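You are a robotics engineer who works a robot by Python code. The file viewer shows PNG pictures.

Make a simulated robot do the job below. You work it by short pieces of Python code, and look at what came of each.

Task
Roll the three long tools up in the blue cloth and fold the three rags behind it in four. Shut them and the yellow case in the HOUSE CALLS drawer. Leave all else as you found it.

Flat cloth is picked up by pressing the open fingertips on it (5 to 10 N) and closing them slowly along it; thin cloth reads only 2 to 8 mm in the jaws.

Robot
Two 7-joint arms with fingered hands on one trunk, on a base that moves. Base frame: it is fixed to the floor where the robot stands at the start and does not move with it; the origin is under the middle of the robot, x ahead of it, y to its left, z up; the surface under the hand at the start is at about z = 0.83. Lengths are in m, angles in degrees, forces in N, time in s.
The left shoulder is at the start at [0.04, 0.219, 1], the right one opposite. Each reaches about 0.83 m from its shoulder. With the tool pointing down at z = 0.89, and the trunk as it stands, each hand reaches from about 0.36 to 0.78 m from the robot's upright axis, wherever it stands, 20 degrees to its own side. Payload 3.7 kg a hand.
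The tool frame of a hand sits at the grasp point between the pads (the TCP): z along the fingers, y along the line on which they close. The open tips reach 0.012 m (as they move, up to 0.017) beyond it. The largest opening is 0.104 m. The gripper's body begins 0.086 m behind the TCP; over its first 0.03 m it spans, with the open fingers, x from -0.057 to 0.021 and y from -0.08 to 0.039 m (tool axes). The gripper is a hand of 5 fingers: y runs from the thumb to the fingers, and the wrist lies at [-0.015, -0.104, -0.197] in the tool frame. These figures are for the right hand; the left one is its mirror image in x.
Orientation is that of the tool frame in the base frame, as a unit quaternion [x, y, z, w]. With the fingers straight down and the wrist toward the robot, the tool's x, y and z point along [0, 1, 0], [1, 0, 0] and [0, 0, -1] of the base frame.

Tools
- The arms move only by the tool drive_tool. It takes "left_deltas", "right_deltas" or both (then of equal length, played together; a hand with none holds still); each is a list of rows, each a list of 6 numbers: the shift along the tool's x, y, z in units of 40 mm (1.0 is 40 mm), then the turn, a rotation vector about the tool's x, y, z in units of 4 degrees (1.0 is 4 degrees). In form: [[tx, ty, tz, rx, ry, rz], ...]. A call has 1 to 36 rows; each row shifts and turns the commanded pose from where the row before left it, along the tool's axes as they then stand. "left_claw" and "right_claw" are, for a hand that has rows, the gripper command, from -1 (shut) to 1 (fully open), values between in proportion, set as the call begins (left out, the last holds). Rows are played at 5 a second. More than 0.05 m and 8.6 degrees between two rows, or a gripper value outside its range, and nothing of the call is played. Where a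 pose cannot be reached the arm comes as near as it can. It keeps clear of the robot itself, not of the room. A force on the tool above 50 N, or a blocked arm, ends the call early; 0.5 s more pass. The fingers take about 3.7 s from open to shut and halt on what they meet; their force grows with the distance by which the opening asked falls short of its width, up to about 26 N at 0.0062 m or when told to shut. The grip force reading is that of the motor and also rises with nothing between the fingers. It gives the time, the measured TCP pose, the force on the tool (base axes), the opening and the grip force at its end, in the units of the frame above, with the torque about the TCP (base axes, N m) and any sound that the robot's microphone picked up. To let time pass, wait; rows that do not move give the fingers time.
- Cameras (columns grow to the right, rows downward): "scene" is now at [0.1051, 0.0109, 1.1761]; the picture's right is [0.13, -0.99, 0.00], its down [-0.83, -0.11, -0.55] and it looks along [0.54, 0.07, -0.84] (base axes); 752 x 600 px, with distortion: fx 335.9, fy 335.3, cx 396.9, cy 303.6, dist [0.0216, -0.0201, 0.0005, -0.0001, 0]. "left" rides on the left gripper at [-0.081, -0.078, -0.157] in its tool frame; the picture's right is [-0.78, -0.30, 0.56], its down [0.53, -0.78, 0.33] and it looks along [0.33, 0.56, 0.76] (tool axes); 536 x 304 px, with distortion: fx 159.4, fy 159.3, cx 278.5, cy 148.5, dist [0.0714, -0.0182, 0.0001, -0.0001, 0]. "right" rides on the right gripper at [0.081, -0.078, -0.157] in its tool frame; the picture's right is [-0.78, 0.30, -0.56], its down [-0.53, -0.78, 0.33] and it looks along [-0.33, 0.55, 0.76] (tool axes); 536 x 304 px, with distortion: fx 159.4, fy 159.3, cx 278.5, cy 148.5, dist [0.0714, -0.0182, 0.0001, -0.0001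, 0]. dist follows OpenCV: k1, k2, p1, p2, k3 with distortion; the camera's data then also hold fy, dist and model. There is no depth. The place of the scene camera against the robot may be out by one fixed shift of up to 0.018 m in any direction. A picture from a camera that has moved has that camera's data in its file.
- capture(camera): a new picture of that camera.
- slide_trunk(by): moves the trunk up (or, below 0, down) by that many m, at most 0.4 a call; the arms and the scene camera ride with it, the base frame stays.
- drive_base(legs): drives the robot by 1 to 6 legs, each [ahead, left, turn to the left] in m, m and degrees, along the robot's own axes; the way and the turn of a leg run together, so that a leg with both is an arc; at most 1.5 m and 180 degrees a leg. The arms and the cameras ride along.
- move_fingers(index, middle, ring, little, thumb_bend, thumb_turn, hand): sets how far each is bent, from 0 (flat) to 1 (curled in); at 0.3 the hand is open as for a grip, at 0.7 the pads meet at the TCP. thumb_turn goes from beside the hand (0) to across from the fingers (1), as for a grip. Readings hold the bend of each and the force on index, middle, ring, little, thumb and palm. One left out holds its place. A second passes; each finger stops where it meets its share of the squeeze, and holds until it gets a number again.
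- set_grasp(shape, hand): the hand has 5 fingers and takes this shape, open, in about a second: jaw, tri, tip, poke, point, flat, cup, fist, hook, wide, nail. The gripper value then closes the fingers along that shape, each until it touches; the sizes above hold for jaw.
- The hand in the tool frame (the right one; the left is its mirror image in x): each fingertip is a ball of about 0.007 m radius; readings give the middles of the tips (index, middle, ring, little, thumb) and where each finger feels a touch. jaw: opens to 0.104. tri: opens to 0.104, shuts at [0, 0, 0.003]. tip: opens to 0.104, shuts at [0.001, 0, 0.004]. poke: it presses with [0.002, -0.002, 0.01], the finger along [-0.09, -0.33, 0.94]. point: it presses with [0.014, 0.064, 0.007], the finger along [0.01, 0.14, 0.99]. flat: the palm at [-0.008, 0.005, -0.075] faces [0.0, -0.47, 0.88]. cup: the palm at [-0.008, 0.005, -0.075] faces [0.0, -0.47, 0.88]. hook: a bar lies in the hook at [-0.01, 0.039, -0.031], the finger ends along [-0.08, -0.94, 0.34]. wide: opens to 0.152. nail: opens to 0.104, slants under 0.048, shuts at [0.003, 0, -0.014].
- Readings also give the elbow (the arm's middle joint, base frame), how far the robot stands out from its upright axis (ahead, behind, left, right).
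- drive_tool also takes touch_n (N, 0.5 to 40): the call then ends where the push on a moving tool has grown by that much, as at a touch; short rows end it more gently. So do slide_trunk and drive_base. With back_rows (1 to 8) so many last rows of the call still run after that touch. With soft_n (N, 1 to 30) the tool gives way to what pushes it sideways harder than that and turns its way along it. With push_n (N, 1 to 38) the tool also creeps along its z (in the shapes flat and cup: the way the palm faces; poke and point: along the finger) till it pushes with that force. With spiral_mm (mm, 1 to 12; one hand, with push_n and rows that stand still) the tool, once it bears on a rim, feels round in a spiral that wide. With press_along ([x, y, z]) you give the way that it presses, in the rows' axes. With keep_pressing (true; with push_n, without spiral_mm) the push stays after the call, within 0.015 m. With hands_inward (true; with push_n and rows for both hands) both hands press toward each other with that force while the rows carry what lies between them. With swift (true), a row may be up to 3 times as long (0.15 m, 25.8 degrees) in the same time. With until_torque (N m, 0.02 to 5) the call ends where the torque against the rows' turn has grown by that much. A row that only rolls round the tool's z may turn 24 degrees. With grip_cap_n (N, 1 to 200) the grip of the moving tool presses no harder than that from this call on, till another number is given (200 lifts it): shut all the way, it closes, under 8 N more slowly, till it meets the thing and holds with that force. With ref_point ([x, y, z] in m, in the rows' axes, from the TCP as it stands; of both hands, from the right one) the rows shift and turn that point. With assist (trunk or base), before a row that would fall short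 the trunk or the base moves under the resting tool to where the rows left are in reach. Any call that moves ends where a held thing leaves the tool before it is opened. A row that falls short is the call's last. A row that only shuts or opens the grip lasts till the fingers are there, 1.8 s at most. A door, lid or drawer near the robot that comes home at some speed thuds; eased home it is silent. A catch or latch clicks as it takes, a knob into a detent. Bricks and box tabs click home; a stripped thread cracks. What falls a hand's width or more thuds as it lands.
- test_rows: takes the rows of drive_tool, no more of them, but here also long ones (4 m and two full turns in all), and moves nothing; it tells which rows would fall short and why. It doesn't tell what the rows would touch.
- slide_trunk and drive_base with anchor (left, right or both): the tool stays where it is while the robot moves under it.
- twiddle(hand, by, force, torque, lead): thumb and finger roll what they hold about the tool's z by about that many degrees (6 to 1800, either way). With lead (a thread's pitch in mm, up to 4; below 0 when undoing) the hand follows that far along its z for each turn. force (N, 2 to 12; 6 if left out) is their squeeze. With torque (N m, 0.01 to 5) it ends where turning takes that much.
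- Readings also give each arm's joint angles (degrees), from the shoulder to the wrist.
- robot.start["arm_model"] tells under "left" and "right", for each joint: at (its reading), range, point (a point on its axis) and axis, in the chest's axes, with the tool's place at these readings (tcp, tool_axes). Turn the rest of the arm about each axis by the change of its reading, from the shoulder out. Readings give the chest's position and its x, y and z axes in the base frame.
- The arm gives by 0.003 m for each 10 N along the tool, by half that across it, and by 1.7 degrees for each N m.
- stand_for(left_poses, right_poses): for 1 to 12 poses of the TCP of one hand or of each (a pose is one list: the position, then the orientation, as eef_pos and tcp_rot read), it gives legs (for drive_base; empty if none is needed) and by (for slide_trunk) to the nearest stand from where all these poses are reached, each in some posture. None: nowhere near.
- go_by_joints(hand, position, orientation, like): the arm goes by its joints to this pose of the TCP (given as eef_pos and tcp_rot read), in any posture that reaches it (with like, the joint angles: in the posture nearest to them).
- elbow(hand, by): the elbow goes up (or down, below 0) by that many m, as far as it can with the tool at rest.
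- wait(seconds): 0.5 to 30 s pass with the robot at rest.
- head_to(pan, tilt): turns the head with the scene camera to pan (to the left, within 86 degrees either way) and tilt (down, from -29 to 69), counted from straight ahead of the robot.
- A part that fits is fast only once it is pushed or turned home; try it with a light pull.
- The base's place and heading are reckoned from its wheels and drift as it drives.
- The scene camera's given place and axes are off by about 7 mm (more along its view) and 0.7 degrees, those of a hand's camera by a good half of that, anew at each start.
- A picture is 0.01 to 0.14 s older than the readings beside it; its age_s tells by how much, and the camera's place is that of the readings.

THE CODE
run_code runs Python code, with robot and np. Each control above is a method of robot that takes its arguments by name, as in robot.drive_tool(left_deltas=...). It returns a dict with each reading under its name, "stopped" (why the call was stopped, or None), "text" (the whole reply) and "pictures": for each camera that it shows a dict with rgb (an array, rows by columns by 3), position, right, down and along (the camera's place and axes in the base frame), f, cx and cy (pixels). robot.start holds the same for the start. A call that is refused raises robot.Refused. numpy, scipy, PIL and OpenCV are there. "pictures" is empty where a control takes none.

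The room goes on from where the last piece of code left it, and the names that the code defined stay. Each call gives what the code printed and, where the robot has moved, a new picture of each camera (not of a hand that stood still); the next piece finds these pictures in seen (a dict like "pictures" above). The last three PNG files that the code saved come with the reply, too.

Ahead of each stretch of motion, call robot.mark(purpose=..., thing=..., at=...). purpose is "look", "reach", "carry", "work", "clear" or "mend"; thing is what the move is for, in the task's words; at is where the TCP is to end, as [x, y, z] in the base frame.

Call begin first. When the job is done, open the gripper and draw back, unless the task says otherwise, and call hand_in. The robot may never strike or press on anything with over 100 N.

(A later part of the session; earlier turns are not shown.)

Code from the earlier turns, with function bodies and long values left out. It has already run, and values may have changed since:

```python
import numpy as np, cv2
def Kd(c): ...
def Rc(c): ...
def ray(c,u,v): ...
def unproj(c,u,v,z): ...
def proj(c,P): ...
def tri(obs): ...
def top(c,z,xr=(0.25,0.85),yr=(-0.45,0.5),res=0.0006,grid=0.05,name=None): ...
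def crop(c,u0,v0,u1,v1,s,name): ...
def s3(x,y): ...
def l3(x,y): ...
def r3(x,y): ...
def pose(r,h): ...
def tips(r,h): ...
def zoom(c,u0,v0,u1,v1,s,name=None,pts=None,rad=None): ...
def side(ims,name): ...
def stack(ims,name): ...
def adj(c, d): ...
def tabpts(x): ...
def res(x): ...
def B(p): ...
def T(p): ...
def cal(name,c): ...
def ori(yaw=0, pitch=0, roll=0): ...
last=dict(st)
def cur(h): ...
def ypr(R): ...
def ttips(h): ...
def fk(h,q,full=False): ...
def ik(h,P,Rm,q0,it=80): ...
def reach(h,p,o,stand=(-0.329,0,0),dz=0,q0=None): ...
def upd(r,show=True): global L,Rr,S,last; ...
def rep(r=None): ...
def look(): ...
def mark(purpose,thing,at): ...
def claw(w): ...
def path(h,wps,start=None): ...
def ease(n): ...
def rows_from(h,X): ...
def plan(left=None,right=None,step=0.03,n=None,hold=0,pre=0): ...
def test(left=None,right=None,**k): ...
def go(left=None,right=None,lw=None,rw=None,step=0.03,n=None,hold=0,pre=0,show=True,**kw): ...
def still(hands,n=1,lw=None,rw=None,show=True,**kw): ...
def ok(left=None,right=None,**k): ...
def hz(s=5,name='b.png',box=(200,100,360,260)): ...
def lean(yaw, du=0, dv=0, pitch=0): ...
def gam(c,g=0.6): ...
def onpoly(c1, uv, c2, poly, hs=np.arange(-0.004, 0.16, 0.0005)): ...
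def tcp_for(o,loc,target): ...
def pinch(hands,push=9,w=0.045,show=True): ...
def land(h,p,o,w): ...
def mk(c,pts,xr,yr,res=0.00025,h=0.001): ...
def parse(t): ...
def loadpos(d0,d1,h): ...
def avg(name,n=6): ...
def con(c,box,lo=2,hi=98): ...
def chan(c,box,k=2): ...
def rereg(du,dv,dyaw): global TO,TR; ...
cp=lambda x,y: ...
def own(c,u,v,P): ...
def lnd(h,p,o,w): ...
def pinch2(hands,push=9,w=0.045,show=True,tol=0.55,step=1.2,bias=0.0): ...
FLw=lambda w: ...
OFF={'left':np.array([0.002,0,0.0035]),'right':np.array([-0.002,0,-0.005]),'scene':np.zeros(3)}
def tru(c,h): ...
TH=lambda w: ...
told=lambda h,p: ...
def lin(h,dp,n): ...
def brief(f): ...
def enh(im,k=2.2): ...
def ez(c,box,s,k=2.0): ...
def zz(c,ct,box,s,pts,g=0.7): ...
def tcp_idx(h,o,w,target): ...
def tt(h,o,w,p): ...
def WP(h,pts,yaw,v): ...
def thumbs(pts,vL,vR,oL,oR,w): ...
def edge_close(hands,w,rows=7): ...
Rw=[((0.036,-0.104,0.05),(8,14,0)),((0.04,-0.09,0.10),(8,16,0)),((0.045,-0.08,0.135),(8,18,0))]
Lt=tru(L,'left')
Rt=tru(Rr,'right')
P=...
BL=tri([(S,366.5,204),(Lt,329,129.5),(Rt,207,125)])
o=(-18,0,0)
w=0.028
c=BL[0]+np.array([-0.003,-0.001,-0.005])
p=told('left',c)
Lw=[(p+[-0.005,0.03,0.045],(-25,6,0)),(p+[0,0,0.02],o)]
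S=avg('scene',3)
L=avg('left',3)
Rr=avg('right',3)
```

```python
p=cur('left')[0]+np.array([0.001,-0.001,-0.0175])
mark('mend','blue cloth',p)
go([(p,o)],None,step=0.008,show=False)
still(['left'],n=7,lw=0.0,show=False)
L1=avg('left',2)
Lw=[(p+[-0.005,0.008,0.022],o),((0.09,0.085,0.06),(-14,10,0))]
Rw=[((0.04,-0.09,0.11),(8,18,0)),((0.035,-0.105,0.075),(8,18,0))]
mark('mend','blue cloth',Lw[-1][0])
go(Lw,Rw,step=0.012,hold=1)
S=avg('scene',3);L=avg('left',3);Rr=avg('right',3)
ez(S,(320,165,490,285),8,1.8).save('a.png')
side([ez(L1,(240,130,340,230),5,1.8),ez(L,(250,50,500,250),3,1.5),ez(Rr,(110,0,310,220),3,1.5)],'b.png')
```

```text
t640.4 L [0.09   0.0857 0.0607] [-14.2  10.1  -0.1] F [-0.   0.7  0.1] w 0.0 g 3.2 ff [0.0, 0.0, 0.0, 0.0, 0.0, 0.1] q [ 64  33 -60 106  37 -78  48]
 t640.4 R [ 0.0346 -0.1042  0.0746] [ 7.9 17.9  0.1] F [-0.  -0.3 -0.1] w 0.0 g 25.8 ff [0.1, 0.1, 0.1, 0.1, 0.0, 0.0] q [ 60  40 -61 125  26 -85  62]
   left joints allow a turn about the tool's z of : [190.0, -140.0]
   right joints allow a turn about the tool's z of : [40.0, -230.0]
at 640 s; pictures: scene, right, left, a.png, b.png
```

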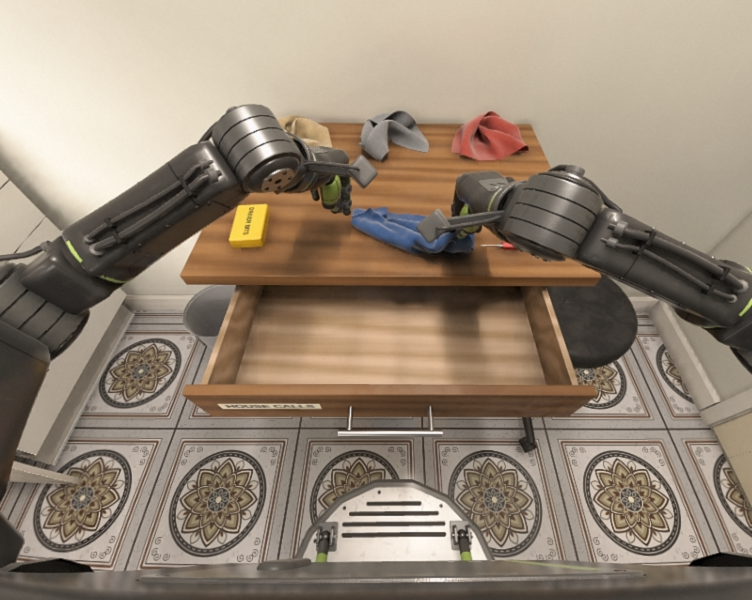

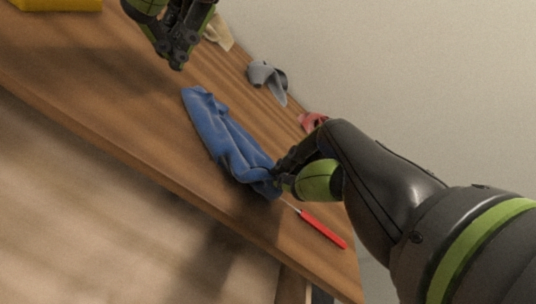

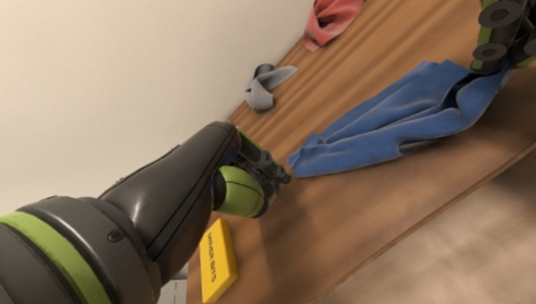

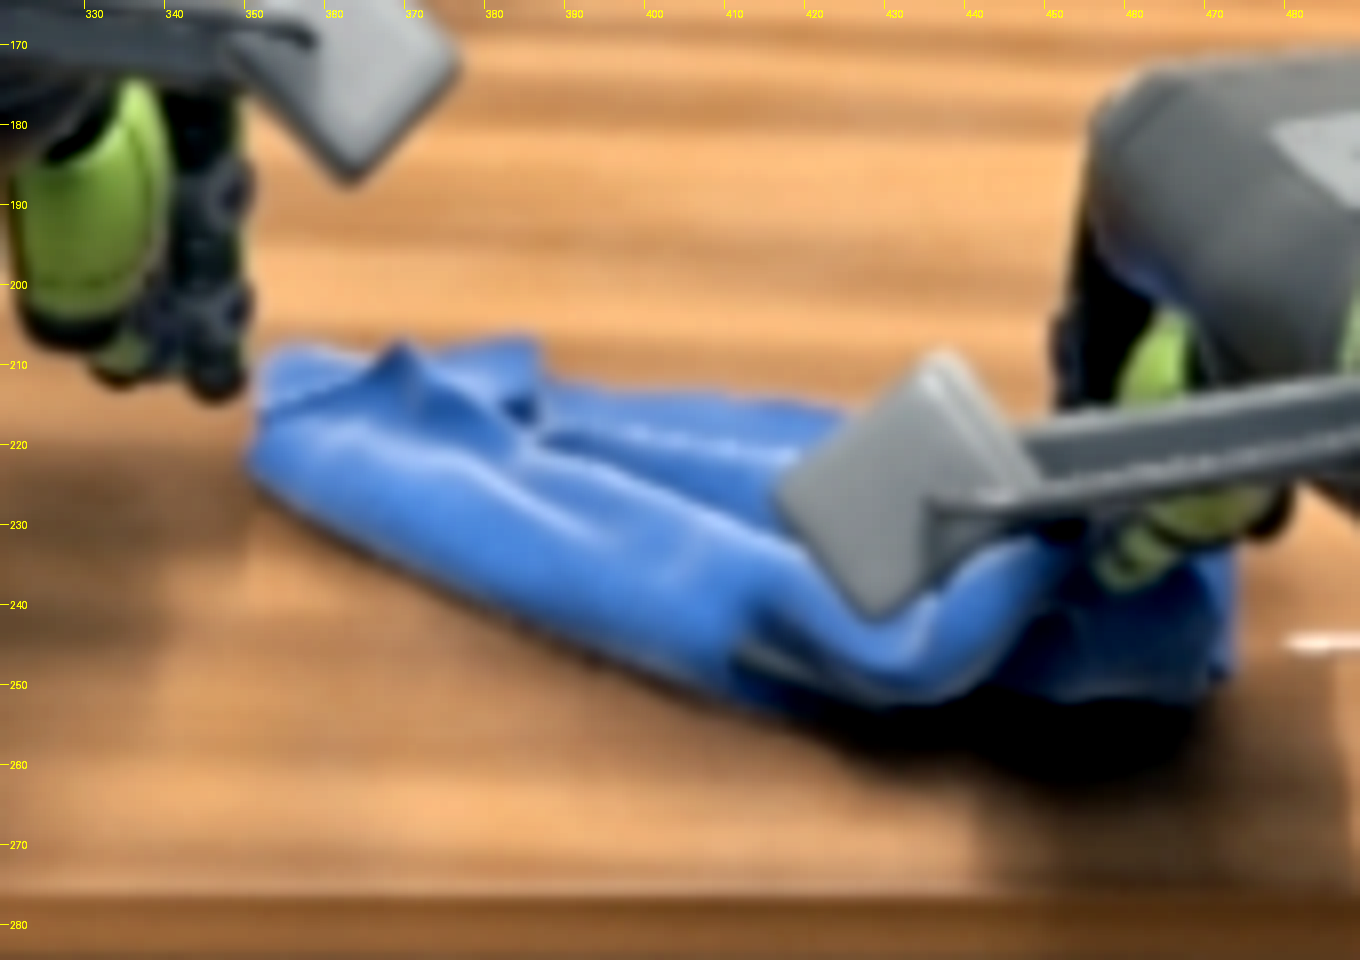

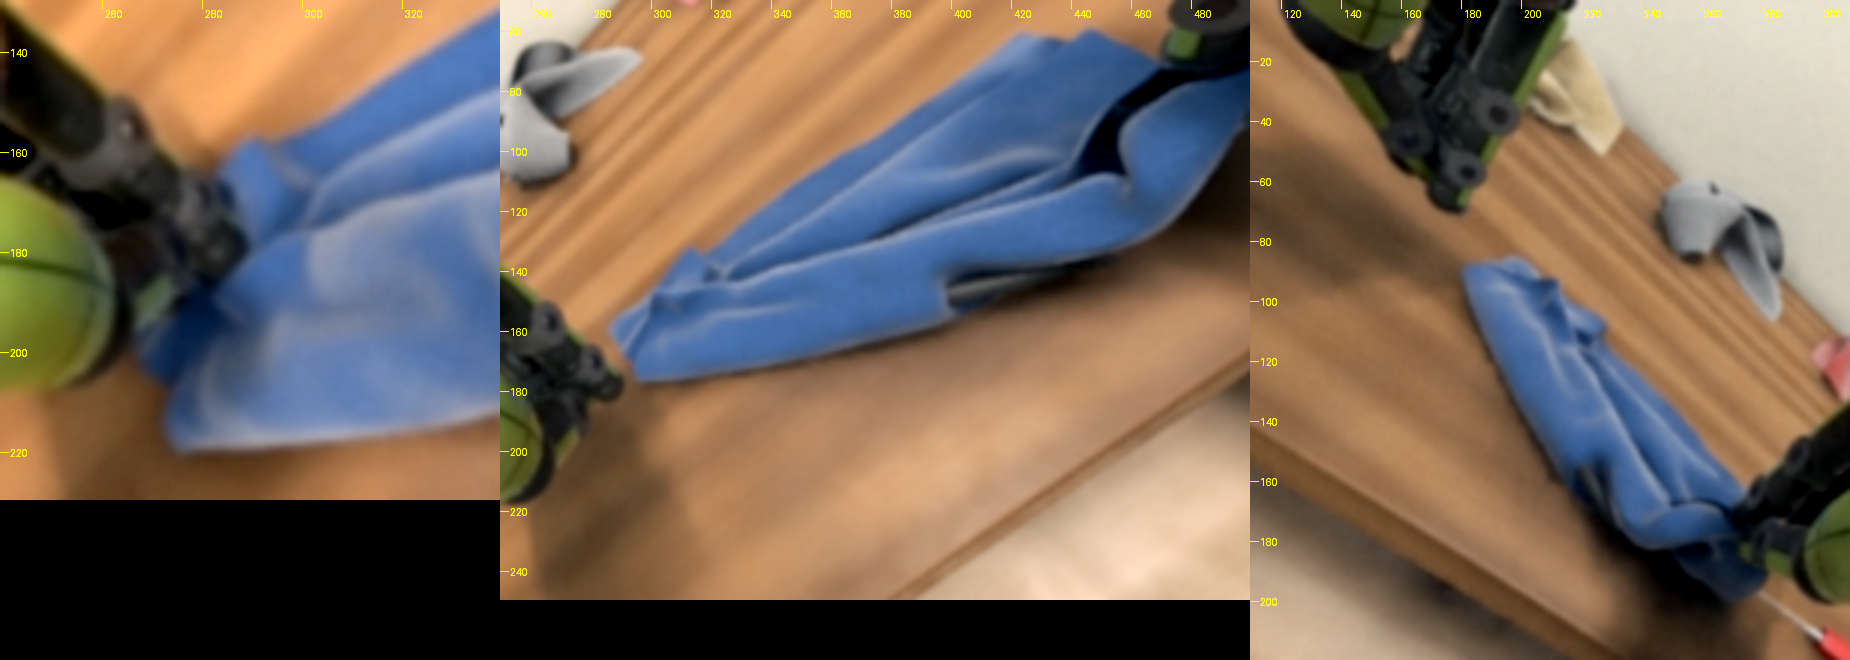

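```python
Lw=[((0.08,0.17,0.09),(-30,30,0))]
Rw=[((0.06,-0.10,0.13),(10,25,0)),((0.11,-0.10,0.19),(15,38,0)),((0.14,-0.10,0.225),(20,48,0))]
if ok(Lw,Rw):
    mark('mend','blue cloth',Rw[-1][0])
    go(Lw,Rw,lw=0.04,step=0.012,hold=2)
S=avg('scene',3);L=avg('left',3);Rr=avg('right',3)
ez(S,(330,110,510,250),7,1.8).save('a.png')
side([ez(L,(280,0,480,170),4,1.5),ez(Rr,(130,130,330,304),4,1.5)],'b.png')
```

```text
t645.4 L [0.0802 0.1688 0.0897] [-29.8  29.8   0.1] F [-0.1  0.7 -0.2] w 0.0408 g 0.0 ff [0.1, 0.0, 0.0, 0.1, 0.0, 0.0] q [ 53  58 -53 115  46 -40  31]
 t645.4 R [ 0.1394 -0.0996  0.2251] [20.  48.1 -0.2] F [-0.4 -0.2  0. ] w 0.0 g 26.0 ff [0.0, 0.0, 0.0, 0.1, 0.1, 0.0] q [ 66  42 -54 113  19 -51  53]
   left_mean force : [0.07, 0.62, 0.07]
   right_mean force : [-0.28, -0.02, 0.02]
   left joints allow a turn about the tool's z of : [190.0, -90.0]
   right joints allow a turn about the tool's z of : [90.0, -40.0]
at 646 s; pictures: scene, right, left, a.png, b.png
```

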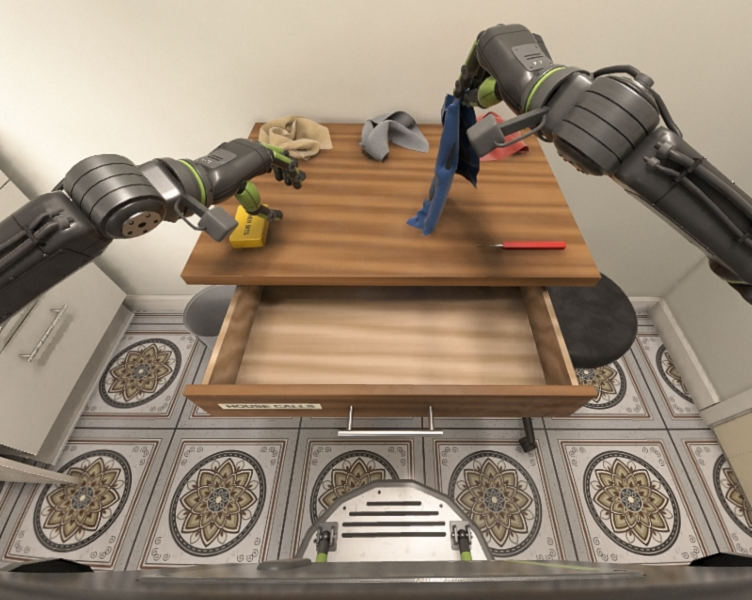

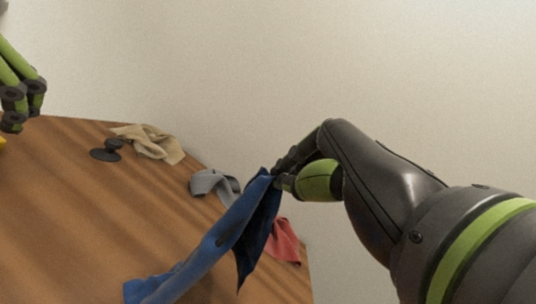

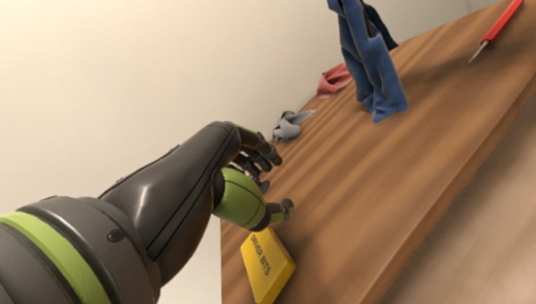

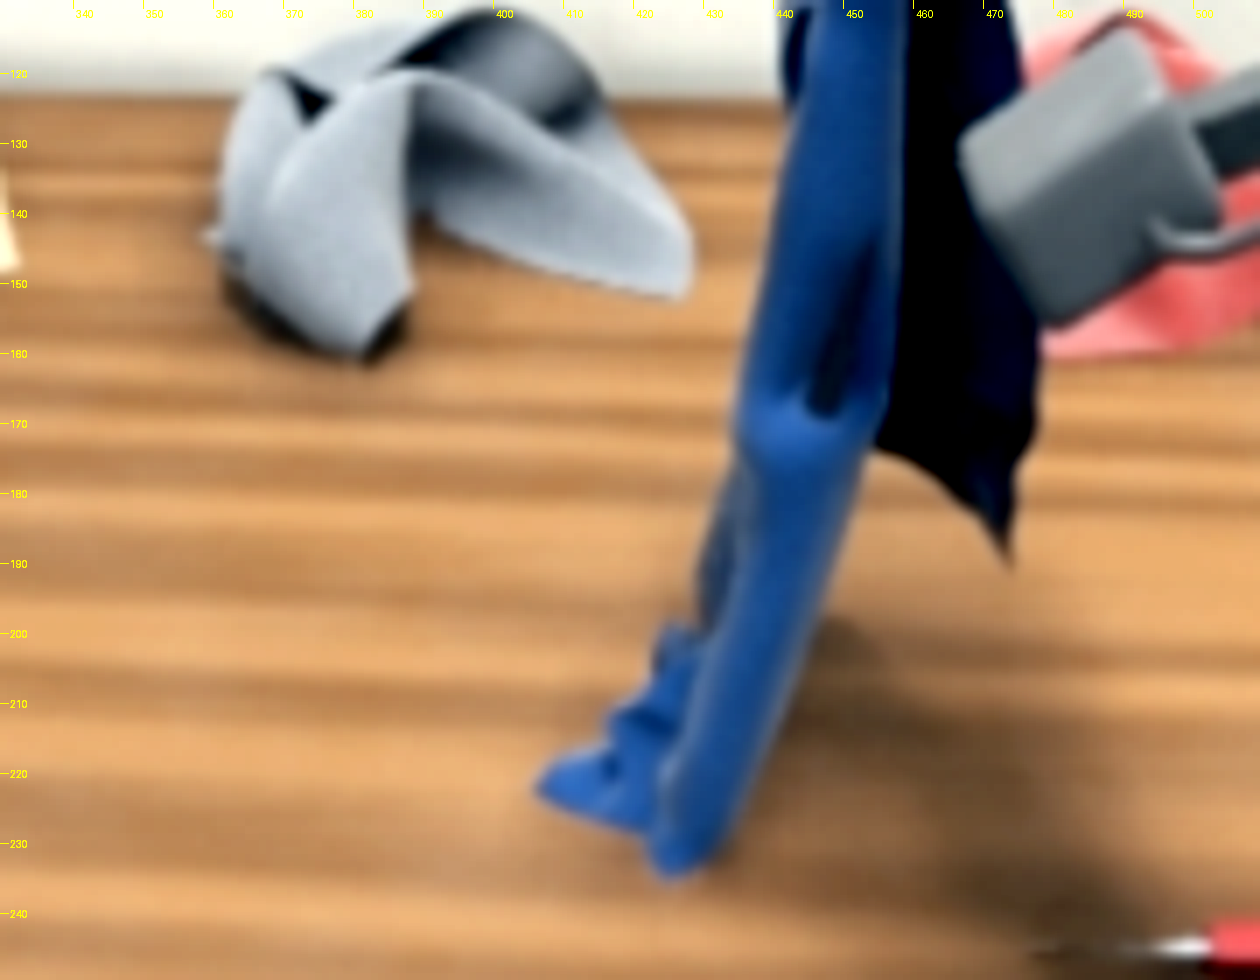

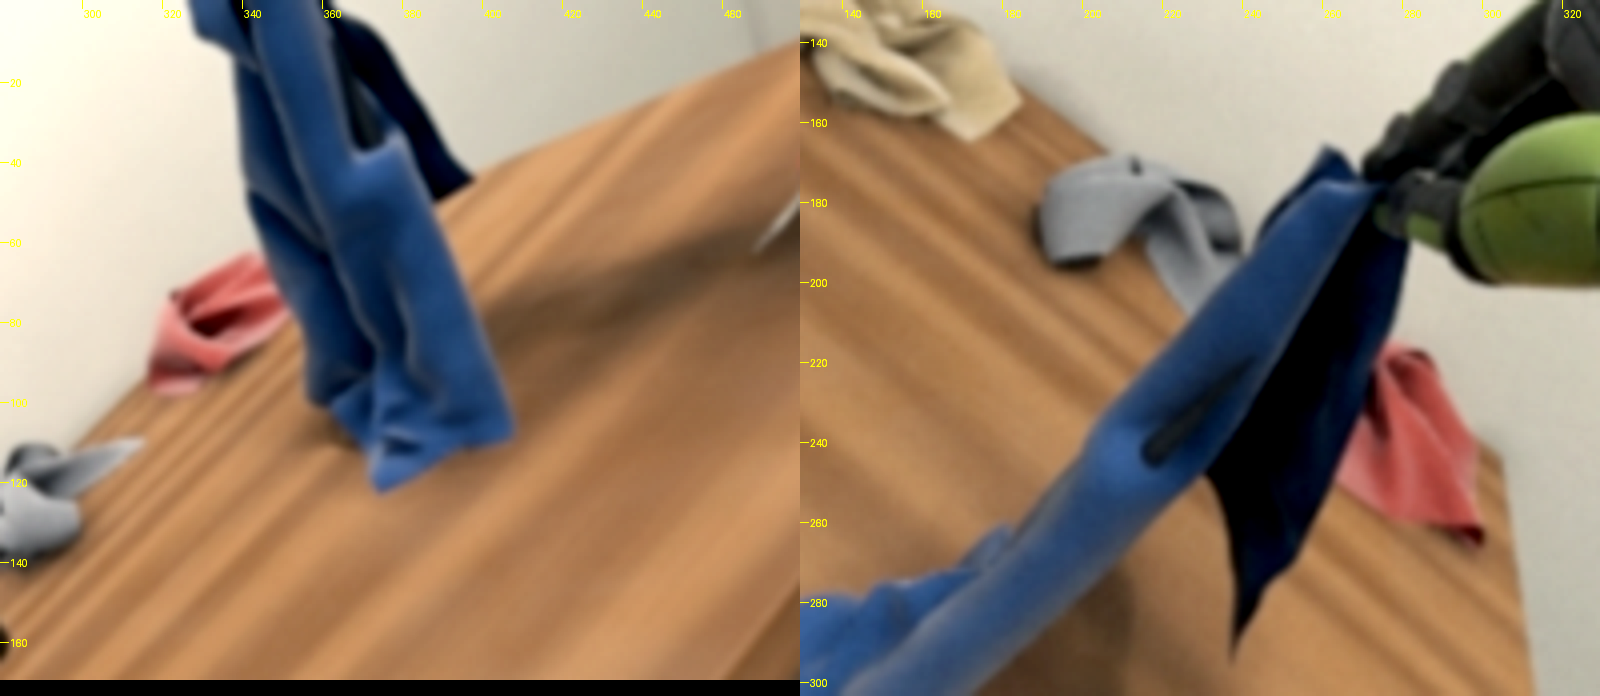

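```python
Rw=[((0.165,-0.02,0.232),(18,46,0)),((0.175,0.015,0.228),(16,44,0))]
Rw2=[((0.18,-0.05,0.175),(14,36,0)),((0.16,-0.115,0.11),(12,26,0)),((0.10,-0.125,0.065),(10,20,0)),((0.055,-0.105,0.035),(8,16,0))]
if ok(None,Rw+Rw2,step=0.015):
    mark('mend','blue cloth',Rw2[-1][0])
    go([((0.08,0.21,0.09),(-30,25,0))],Rw,step=0.015,hold=1,show=False)
    go(None,Rw2,step=0.015,hold=1)
S=avg('scene',3);L=avg('left',3);Rr=avg('right',3)
ez(S,(320,165,490,285),8,1.8).save('a.png')
side([ez(L,(280,0,480,170),4,1.5),ez(Rr,(130,20,330,230),4,1.5)],'b.png')
```

```text
t657.0 L [0.0801 0.2106 0.0903] [-30.1  25.4  -0. ] F [0.  0.4 0.1] w 0.0408 g 0.0 ff [0.0, 0.1, 0.0, 0.0, 0.1, 0.1] q [ 57  64 -55 112  60 -39  20]
 t657.0 R [ 0.0563 -0.1047  0.0342] [ 8.4 16.4  0.2] F [ 0.1 -0.4  0.1] w 0.0 g 26.2 ff [0.1, 0.0, 0.0, 0.1, 0.0, 0.0] q [ 57  39 -63 118  23 -78  61]
   right joints allow a turn about the tool's z of : [50.0, -220.0]
at 657 s; pictures: scene, right, left, a.png, b.png
```

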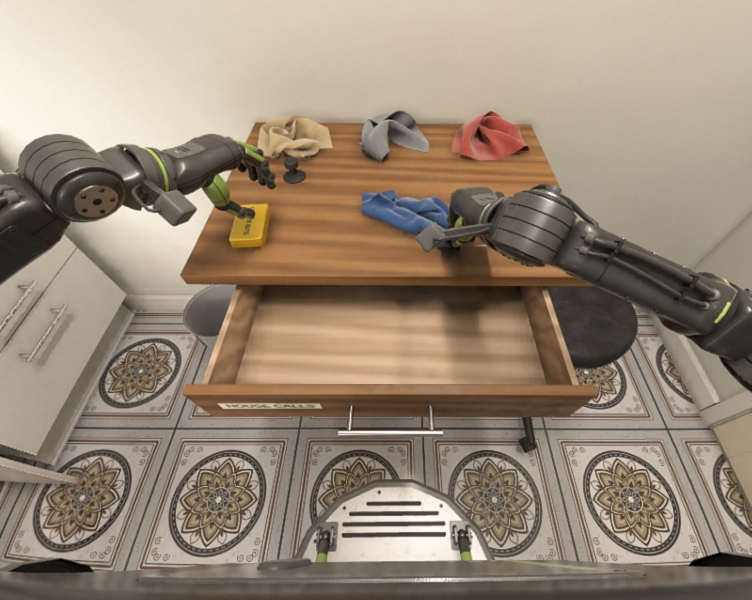

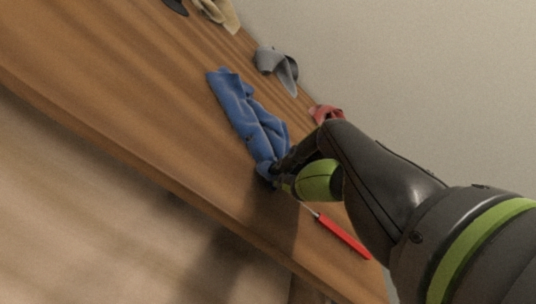

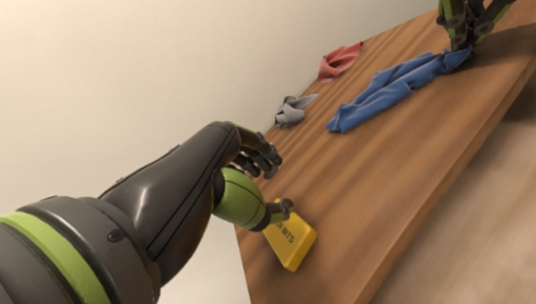

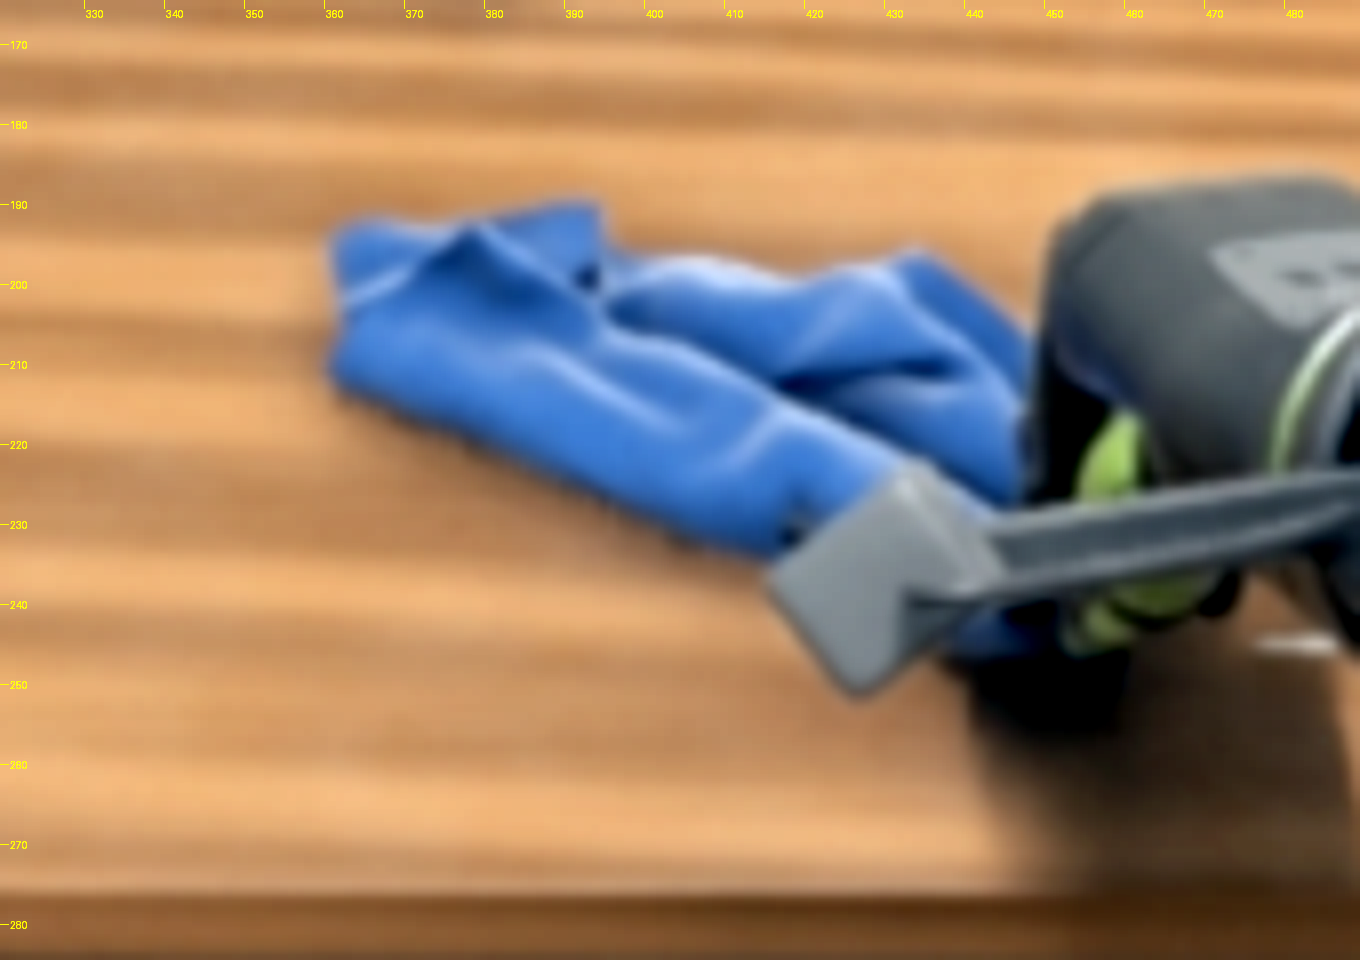

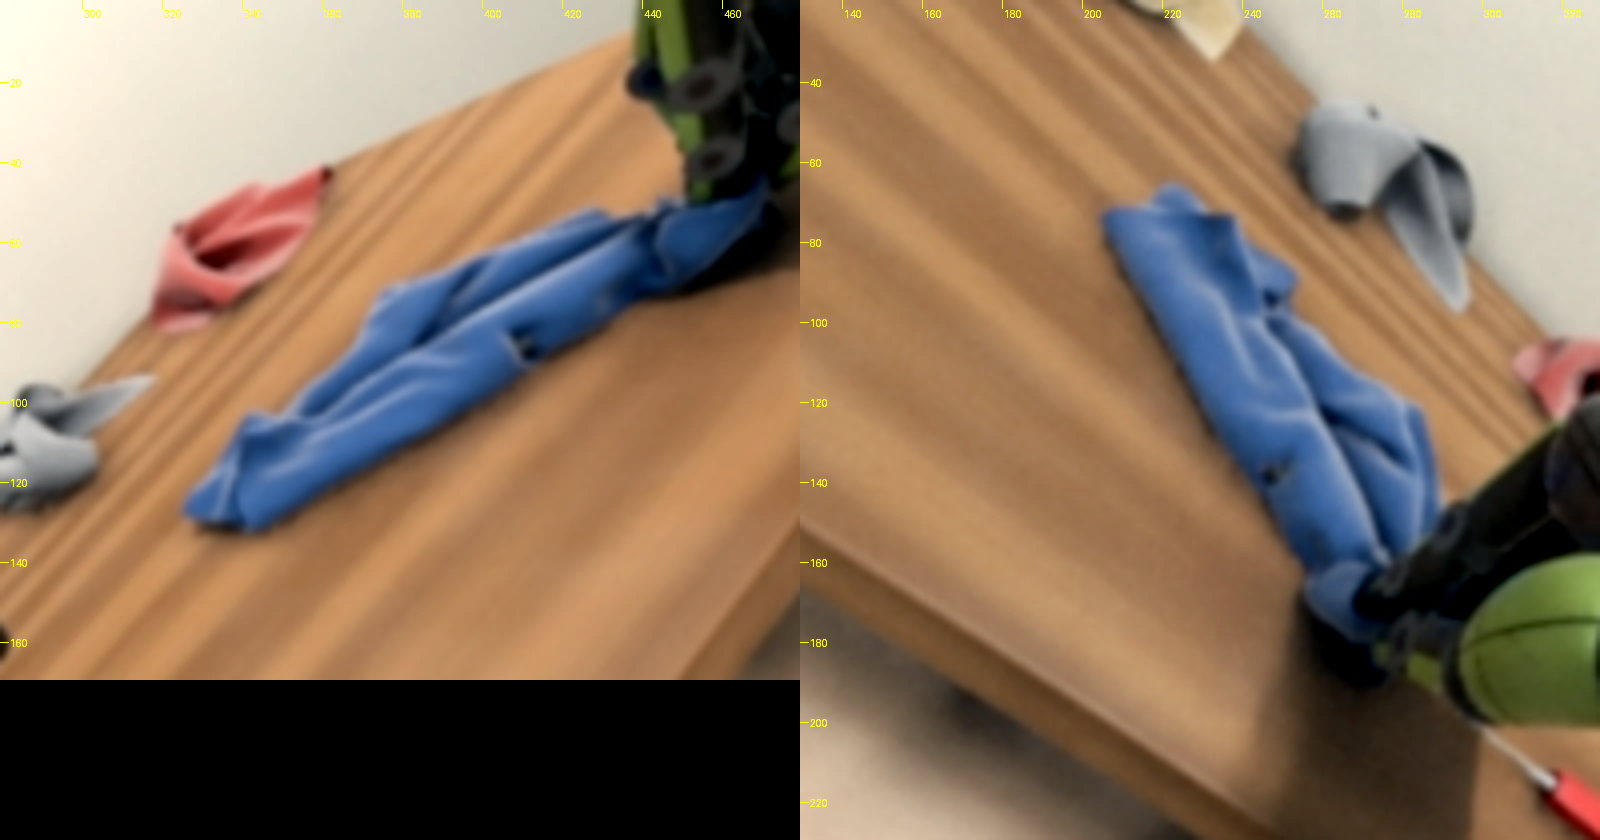

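```python
Lt=tru(L,'left');Rt=tru(Rr,'right')
print(tri([(S,434,196),(Lt,374,71),(Rt,283,121)]),tri([(S,430,199),(Rt,279,124)]),tri([(S,425,211),(Rt,272,131)]))
r=robot.set_grasp(shape='poke',hand='left') if False else None
o=(-58,12,0);w=0.0
p=told('left',(0.168,-0.075,0.035))
Lw=[((0.13,0.08,0.09),(-45,18,0)),(p+[0,0.01,0.025],o),(p,o)]
Rw=[((0.04,-0.115,0.04),(15,20,0))]
print(ok(Lw,Rw))
```

```text
(array([ 0.1686, -0.0777,  0.0321]), [0.0006, 0.002, 0.0025]) (array([ 0.1951, -0.0771,  0.0053]), [0.0023, 0.0023]) (array([ 0.1411, -0.0661,  0.0185]), [0.0054, 0.0054])
True
at 660 s; pictures: scene
```

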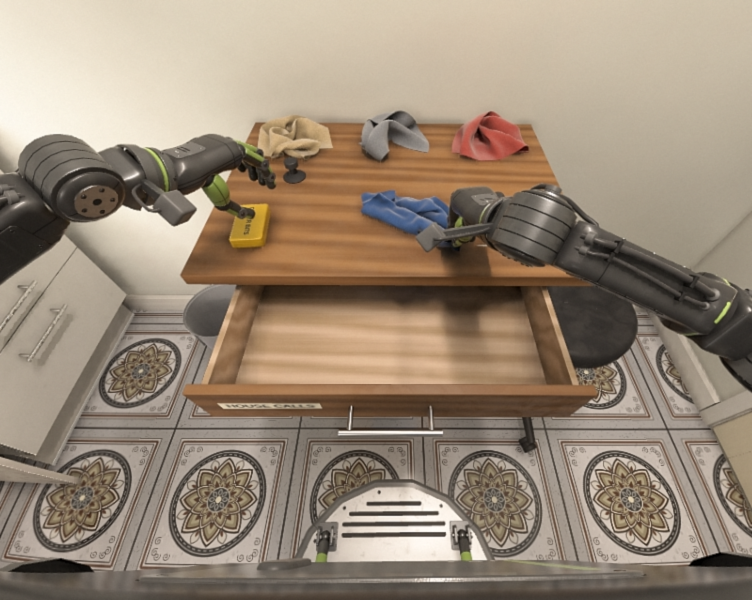

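```python
p=told('left',(0.158,-0.080,0.04))
Lw=[((0.13,0.08,0.09),(-45,18,0)),(p+[0,0.01,0.025],o),(p,o)]
mark('mend','blue cloth',p+[0,0,-0.026])
go(Lw,Rw,lw=0.012,step=0.025,show=False)
go([(p+[0,0,-0.032],o)],None,step=0.005,touch_n=3.5)
S=avg('scene',3);L=avg('left',3);Rr=avg('right',3)
side([ez(S,(340,160,490,270),6,1.8),ez(L,(230,60,430,260),4,1.5)],'b.png')
```

```text
STOPPED: stopped in row 9 (left hand): the force on the tool changed by as much as was asked; the commanded pose now lies on the row's line, as far along as the tool got
 t667.1 L [ 0.1554 -0.0794  0.0103] [-58.3  12.   -0. ] F [-0.5  0.6  1.2] w 0.0113 g 0.1 ff [0.1, 0.0, 0.1, 0.0, 1.2, 0.1] q [ 71   8 -67  58  77 -49 -18]
 t667.1 R [ 0.0395 -0.1158  0.0402] [14.8 19.5  0. ] F [-0.3 -0.1  0.1] w 0.0 g 26.2 ff [0.0, 0.0, 0.0, 0.1, 0.0, 0.0] q [ 55  46 -62 124  24 -71  58]
   left_touch : [None, None, None, None, [-0.0037, -0.0158, 0.0115]]
   left joints allow a turn about the tool's z of : [30.0, -110.0]
   stopped in row 9 (left hand) : the force on the tool changed by as much as was asked; the commanded pose now lies on the row's line, as far along as the tool got
at 667 s; pictures: scene, right, left, b.png
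```

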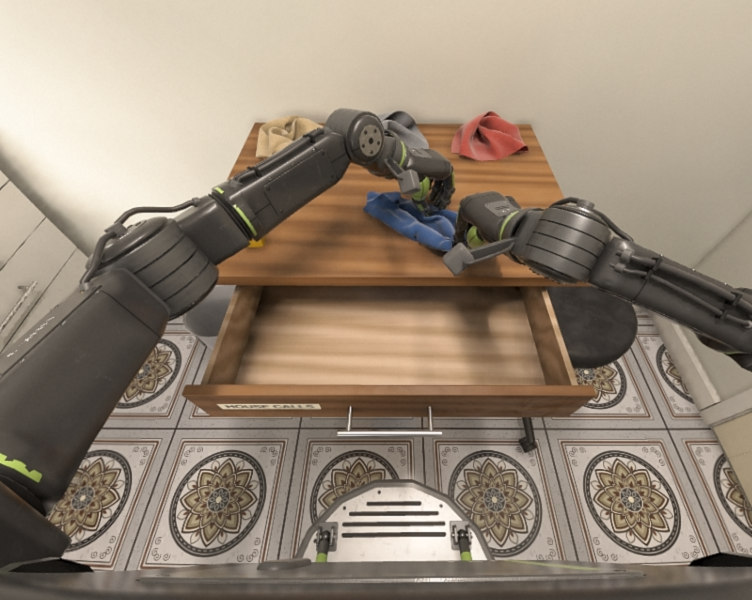

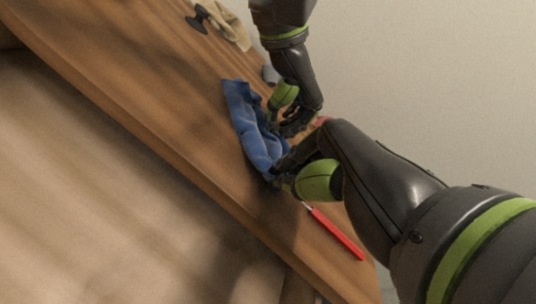

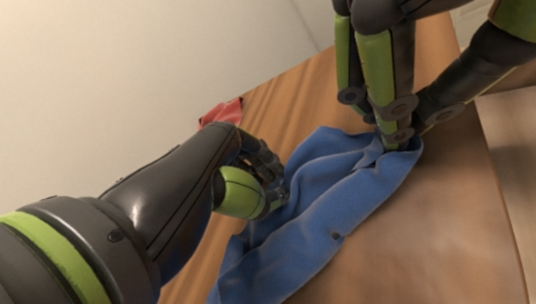

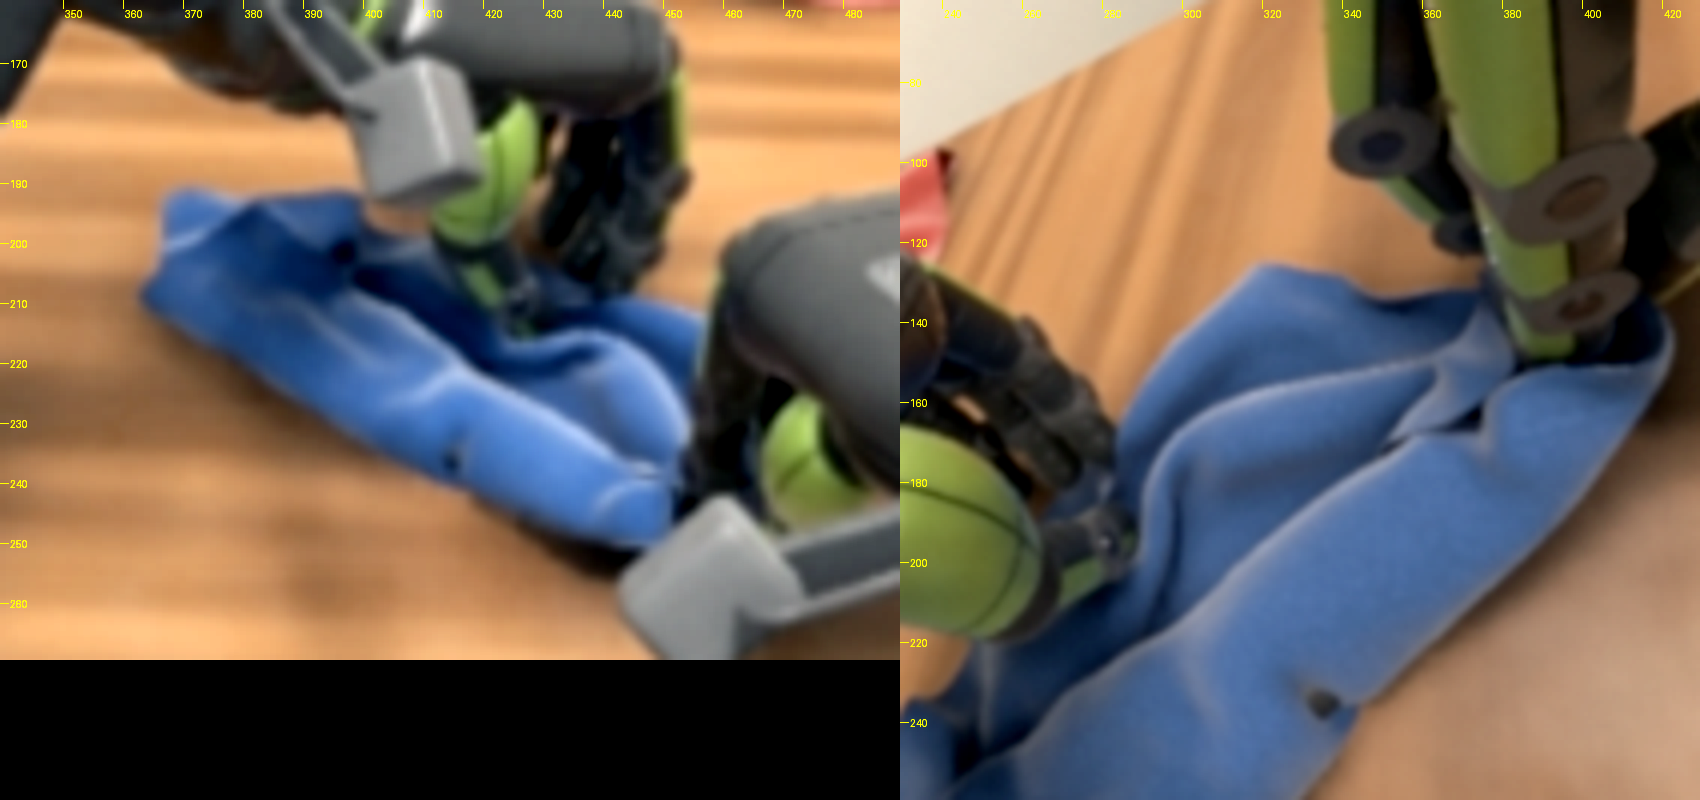

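```python
pl=cur('left')[0]+[0,0,-0.0012]
Rw=[((0.022,-0.095,0.05),(15,22,0)),((-0.005,-0.062,0.04),(15,26,0)),((-0.012,-0.045,0.028),(15,28,0))]
if ok([(pl,o)],Rw):
    mark('mend','blue cloth',Rw[-1][0])
    go([(pl,o)],Rw,step=0.008,hold=1)
S=avg('scene',3);L=avg('left',3);Rr=avg('right',3)
side([ez(S,(340,170,490,290),6,1.8),ez(L,(230,90,480,304),4,1.5)],'b.png')
```

```text
t670.6 L [ 0.1552 -0.0793  0.0106] [-58.4  12.1  -0.1] F [-1.4  1.2  3.1] w 0.0119 g 0.0 ff [0.1, 0.0, 0.0, 0.1, 1.2, 0.0] q [ 71   8 -67  58  77 -49 -18]
 t670.6 R [-0.0117 -0.0454  0.0279] [14.9 28.  -0.2] F [ 1.5 -0.6  0.1] w 0.0 g 26.5 ff [0.0, 0.0, 0.0, 0.0, 0.0, 0.0] q [ 48  35 -70 132   0 -81  66]
   left_touch : [None, None, None, None, [-0.0044, -0.0172, 0.0118]]
   left joints allow a turn about the tool's z of : [30.0, -110.0]
   right joints allow a turn about the tool's z of : [70.0, -310.0]
at 671 s; pictures: scene, right, b.png
```

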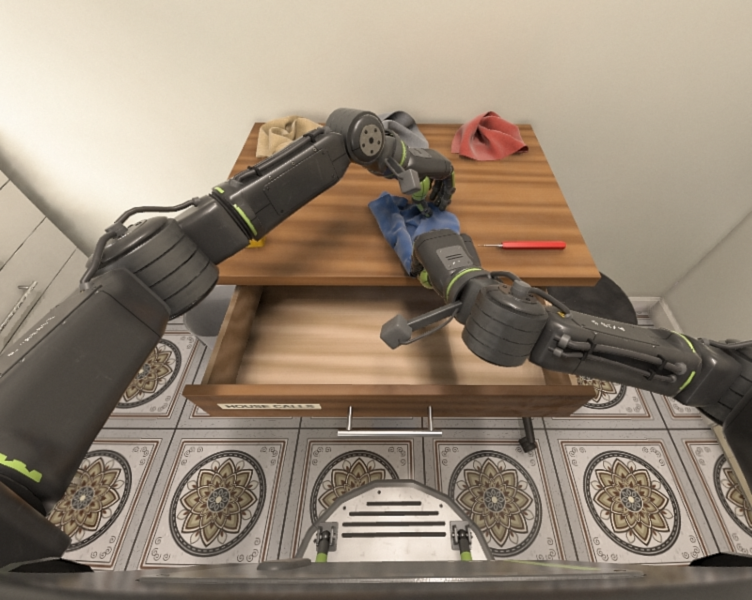

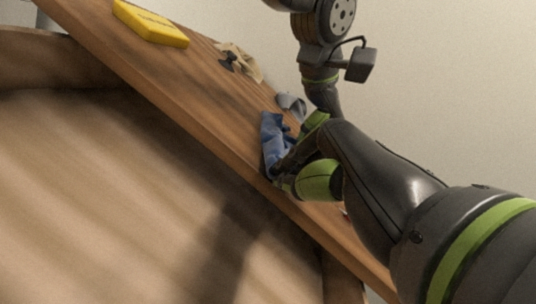

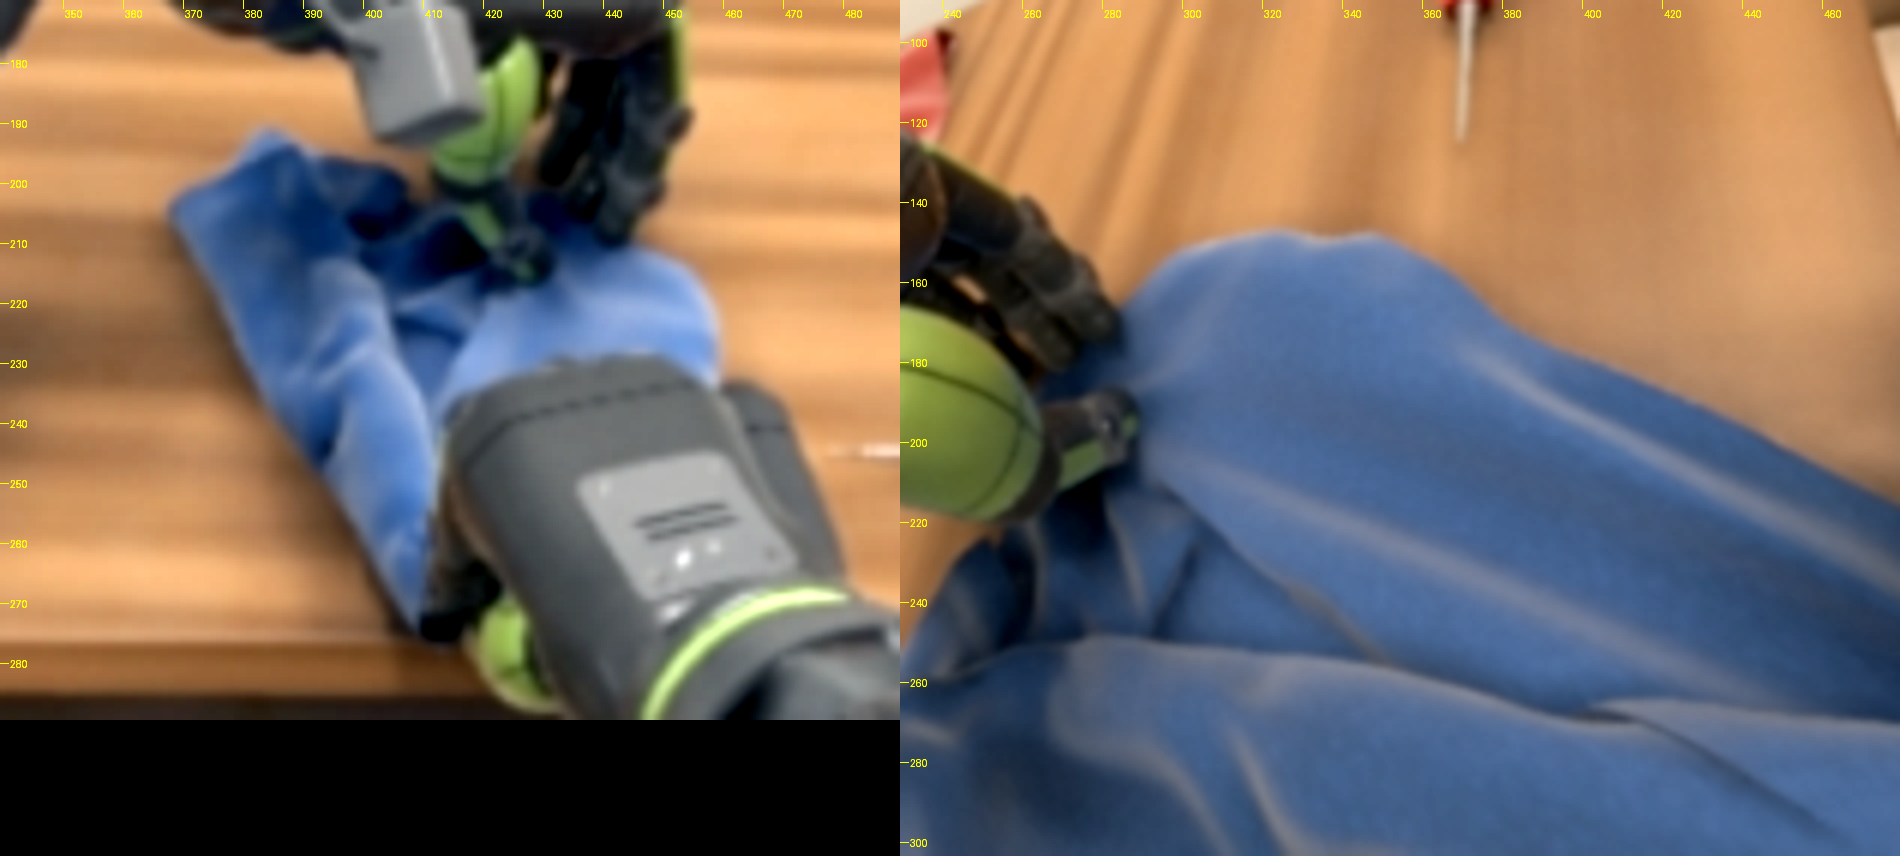

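```python
mark('mend','blue cloth',(0.14,-0.13,0.07))
go(None,[((0.003,-0.04,0.028),(15,26,0))],n=3,show=False)
still(['right'],n=5,rw=0.03,show=False)
Lw=[((0.155,-0.075,0.04),o),((0.15,0.0,0.09),(-55,14,0)),((0.12,0.15,0.10),(-50,15,0))]
Rw=[((-0.002,-0.045,0.055),(15,26,0)),((0.04,-0.13,0.08),(20,18,0)),((0.13,-0.15,0.07),(25,10,0))]
if ok(Lw,Rw):
    go(Lw,Rw,lw=0.035,step=0.025,hold=1)
S=avg('scene',4);L=avg('left',4);Rr=avg('right',4)
ez(S,(350,175,480,290),9,1.8).save('a.png')
side([ez(L,(270,20,470,200),4,1.8),ez(Rr,(90,70,290,250),5,1.8)],'b.png')
```

```text
t677.3 L [0.1188 0.1485 0.0986] [-49.6  14.7  -0.1] F [-0.   0.6  0.1] w 0.0356 g 0.0 ff [0.1, 0.0, 0.0, 0.0, 0.0, 0.0] q [ 69  44 -57  89  86 -57 -14]
 t677.3 R [ 0.1303 -0.1496  0.0688] [25.4 10.3  0.1] F [-0.1 -0.3  0. ] w 0.0321 g 0.0 ff [0.1, 0.0, 0.0, 0.0, 0.0, 0.0] q [ 67  41 -59  95  56 -62  24]
   left joints allow a turn about the tool's z of : [90.0, -200.0]
   right joints allow a turn about the tool's z of : [160.0, -100.0]
at 677 s; pictures: scene, right, left, a.png, b.png
```

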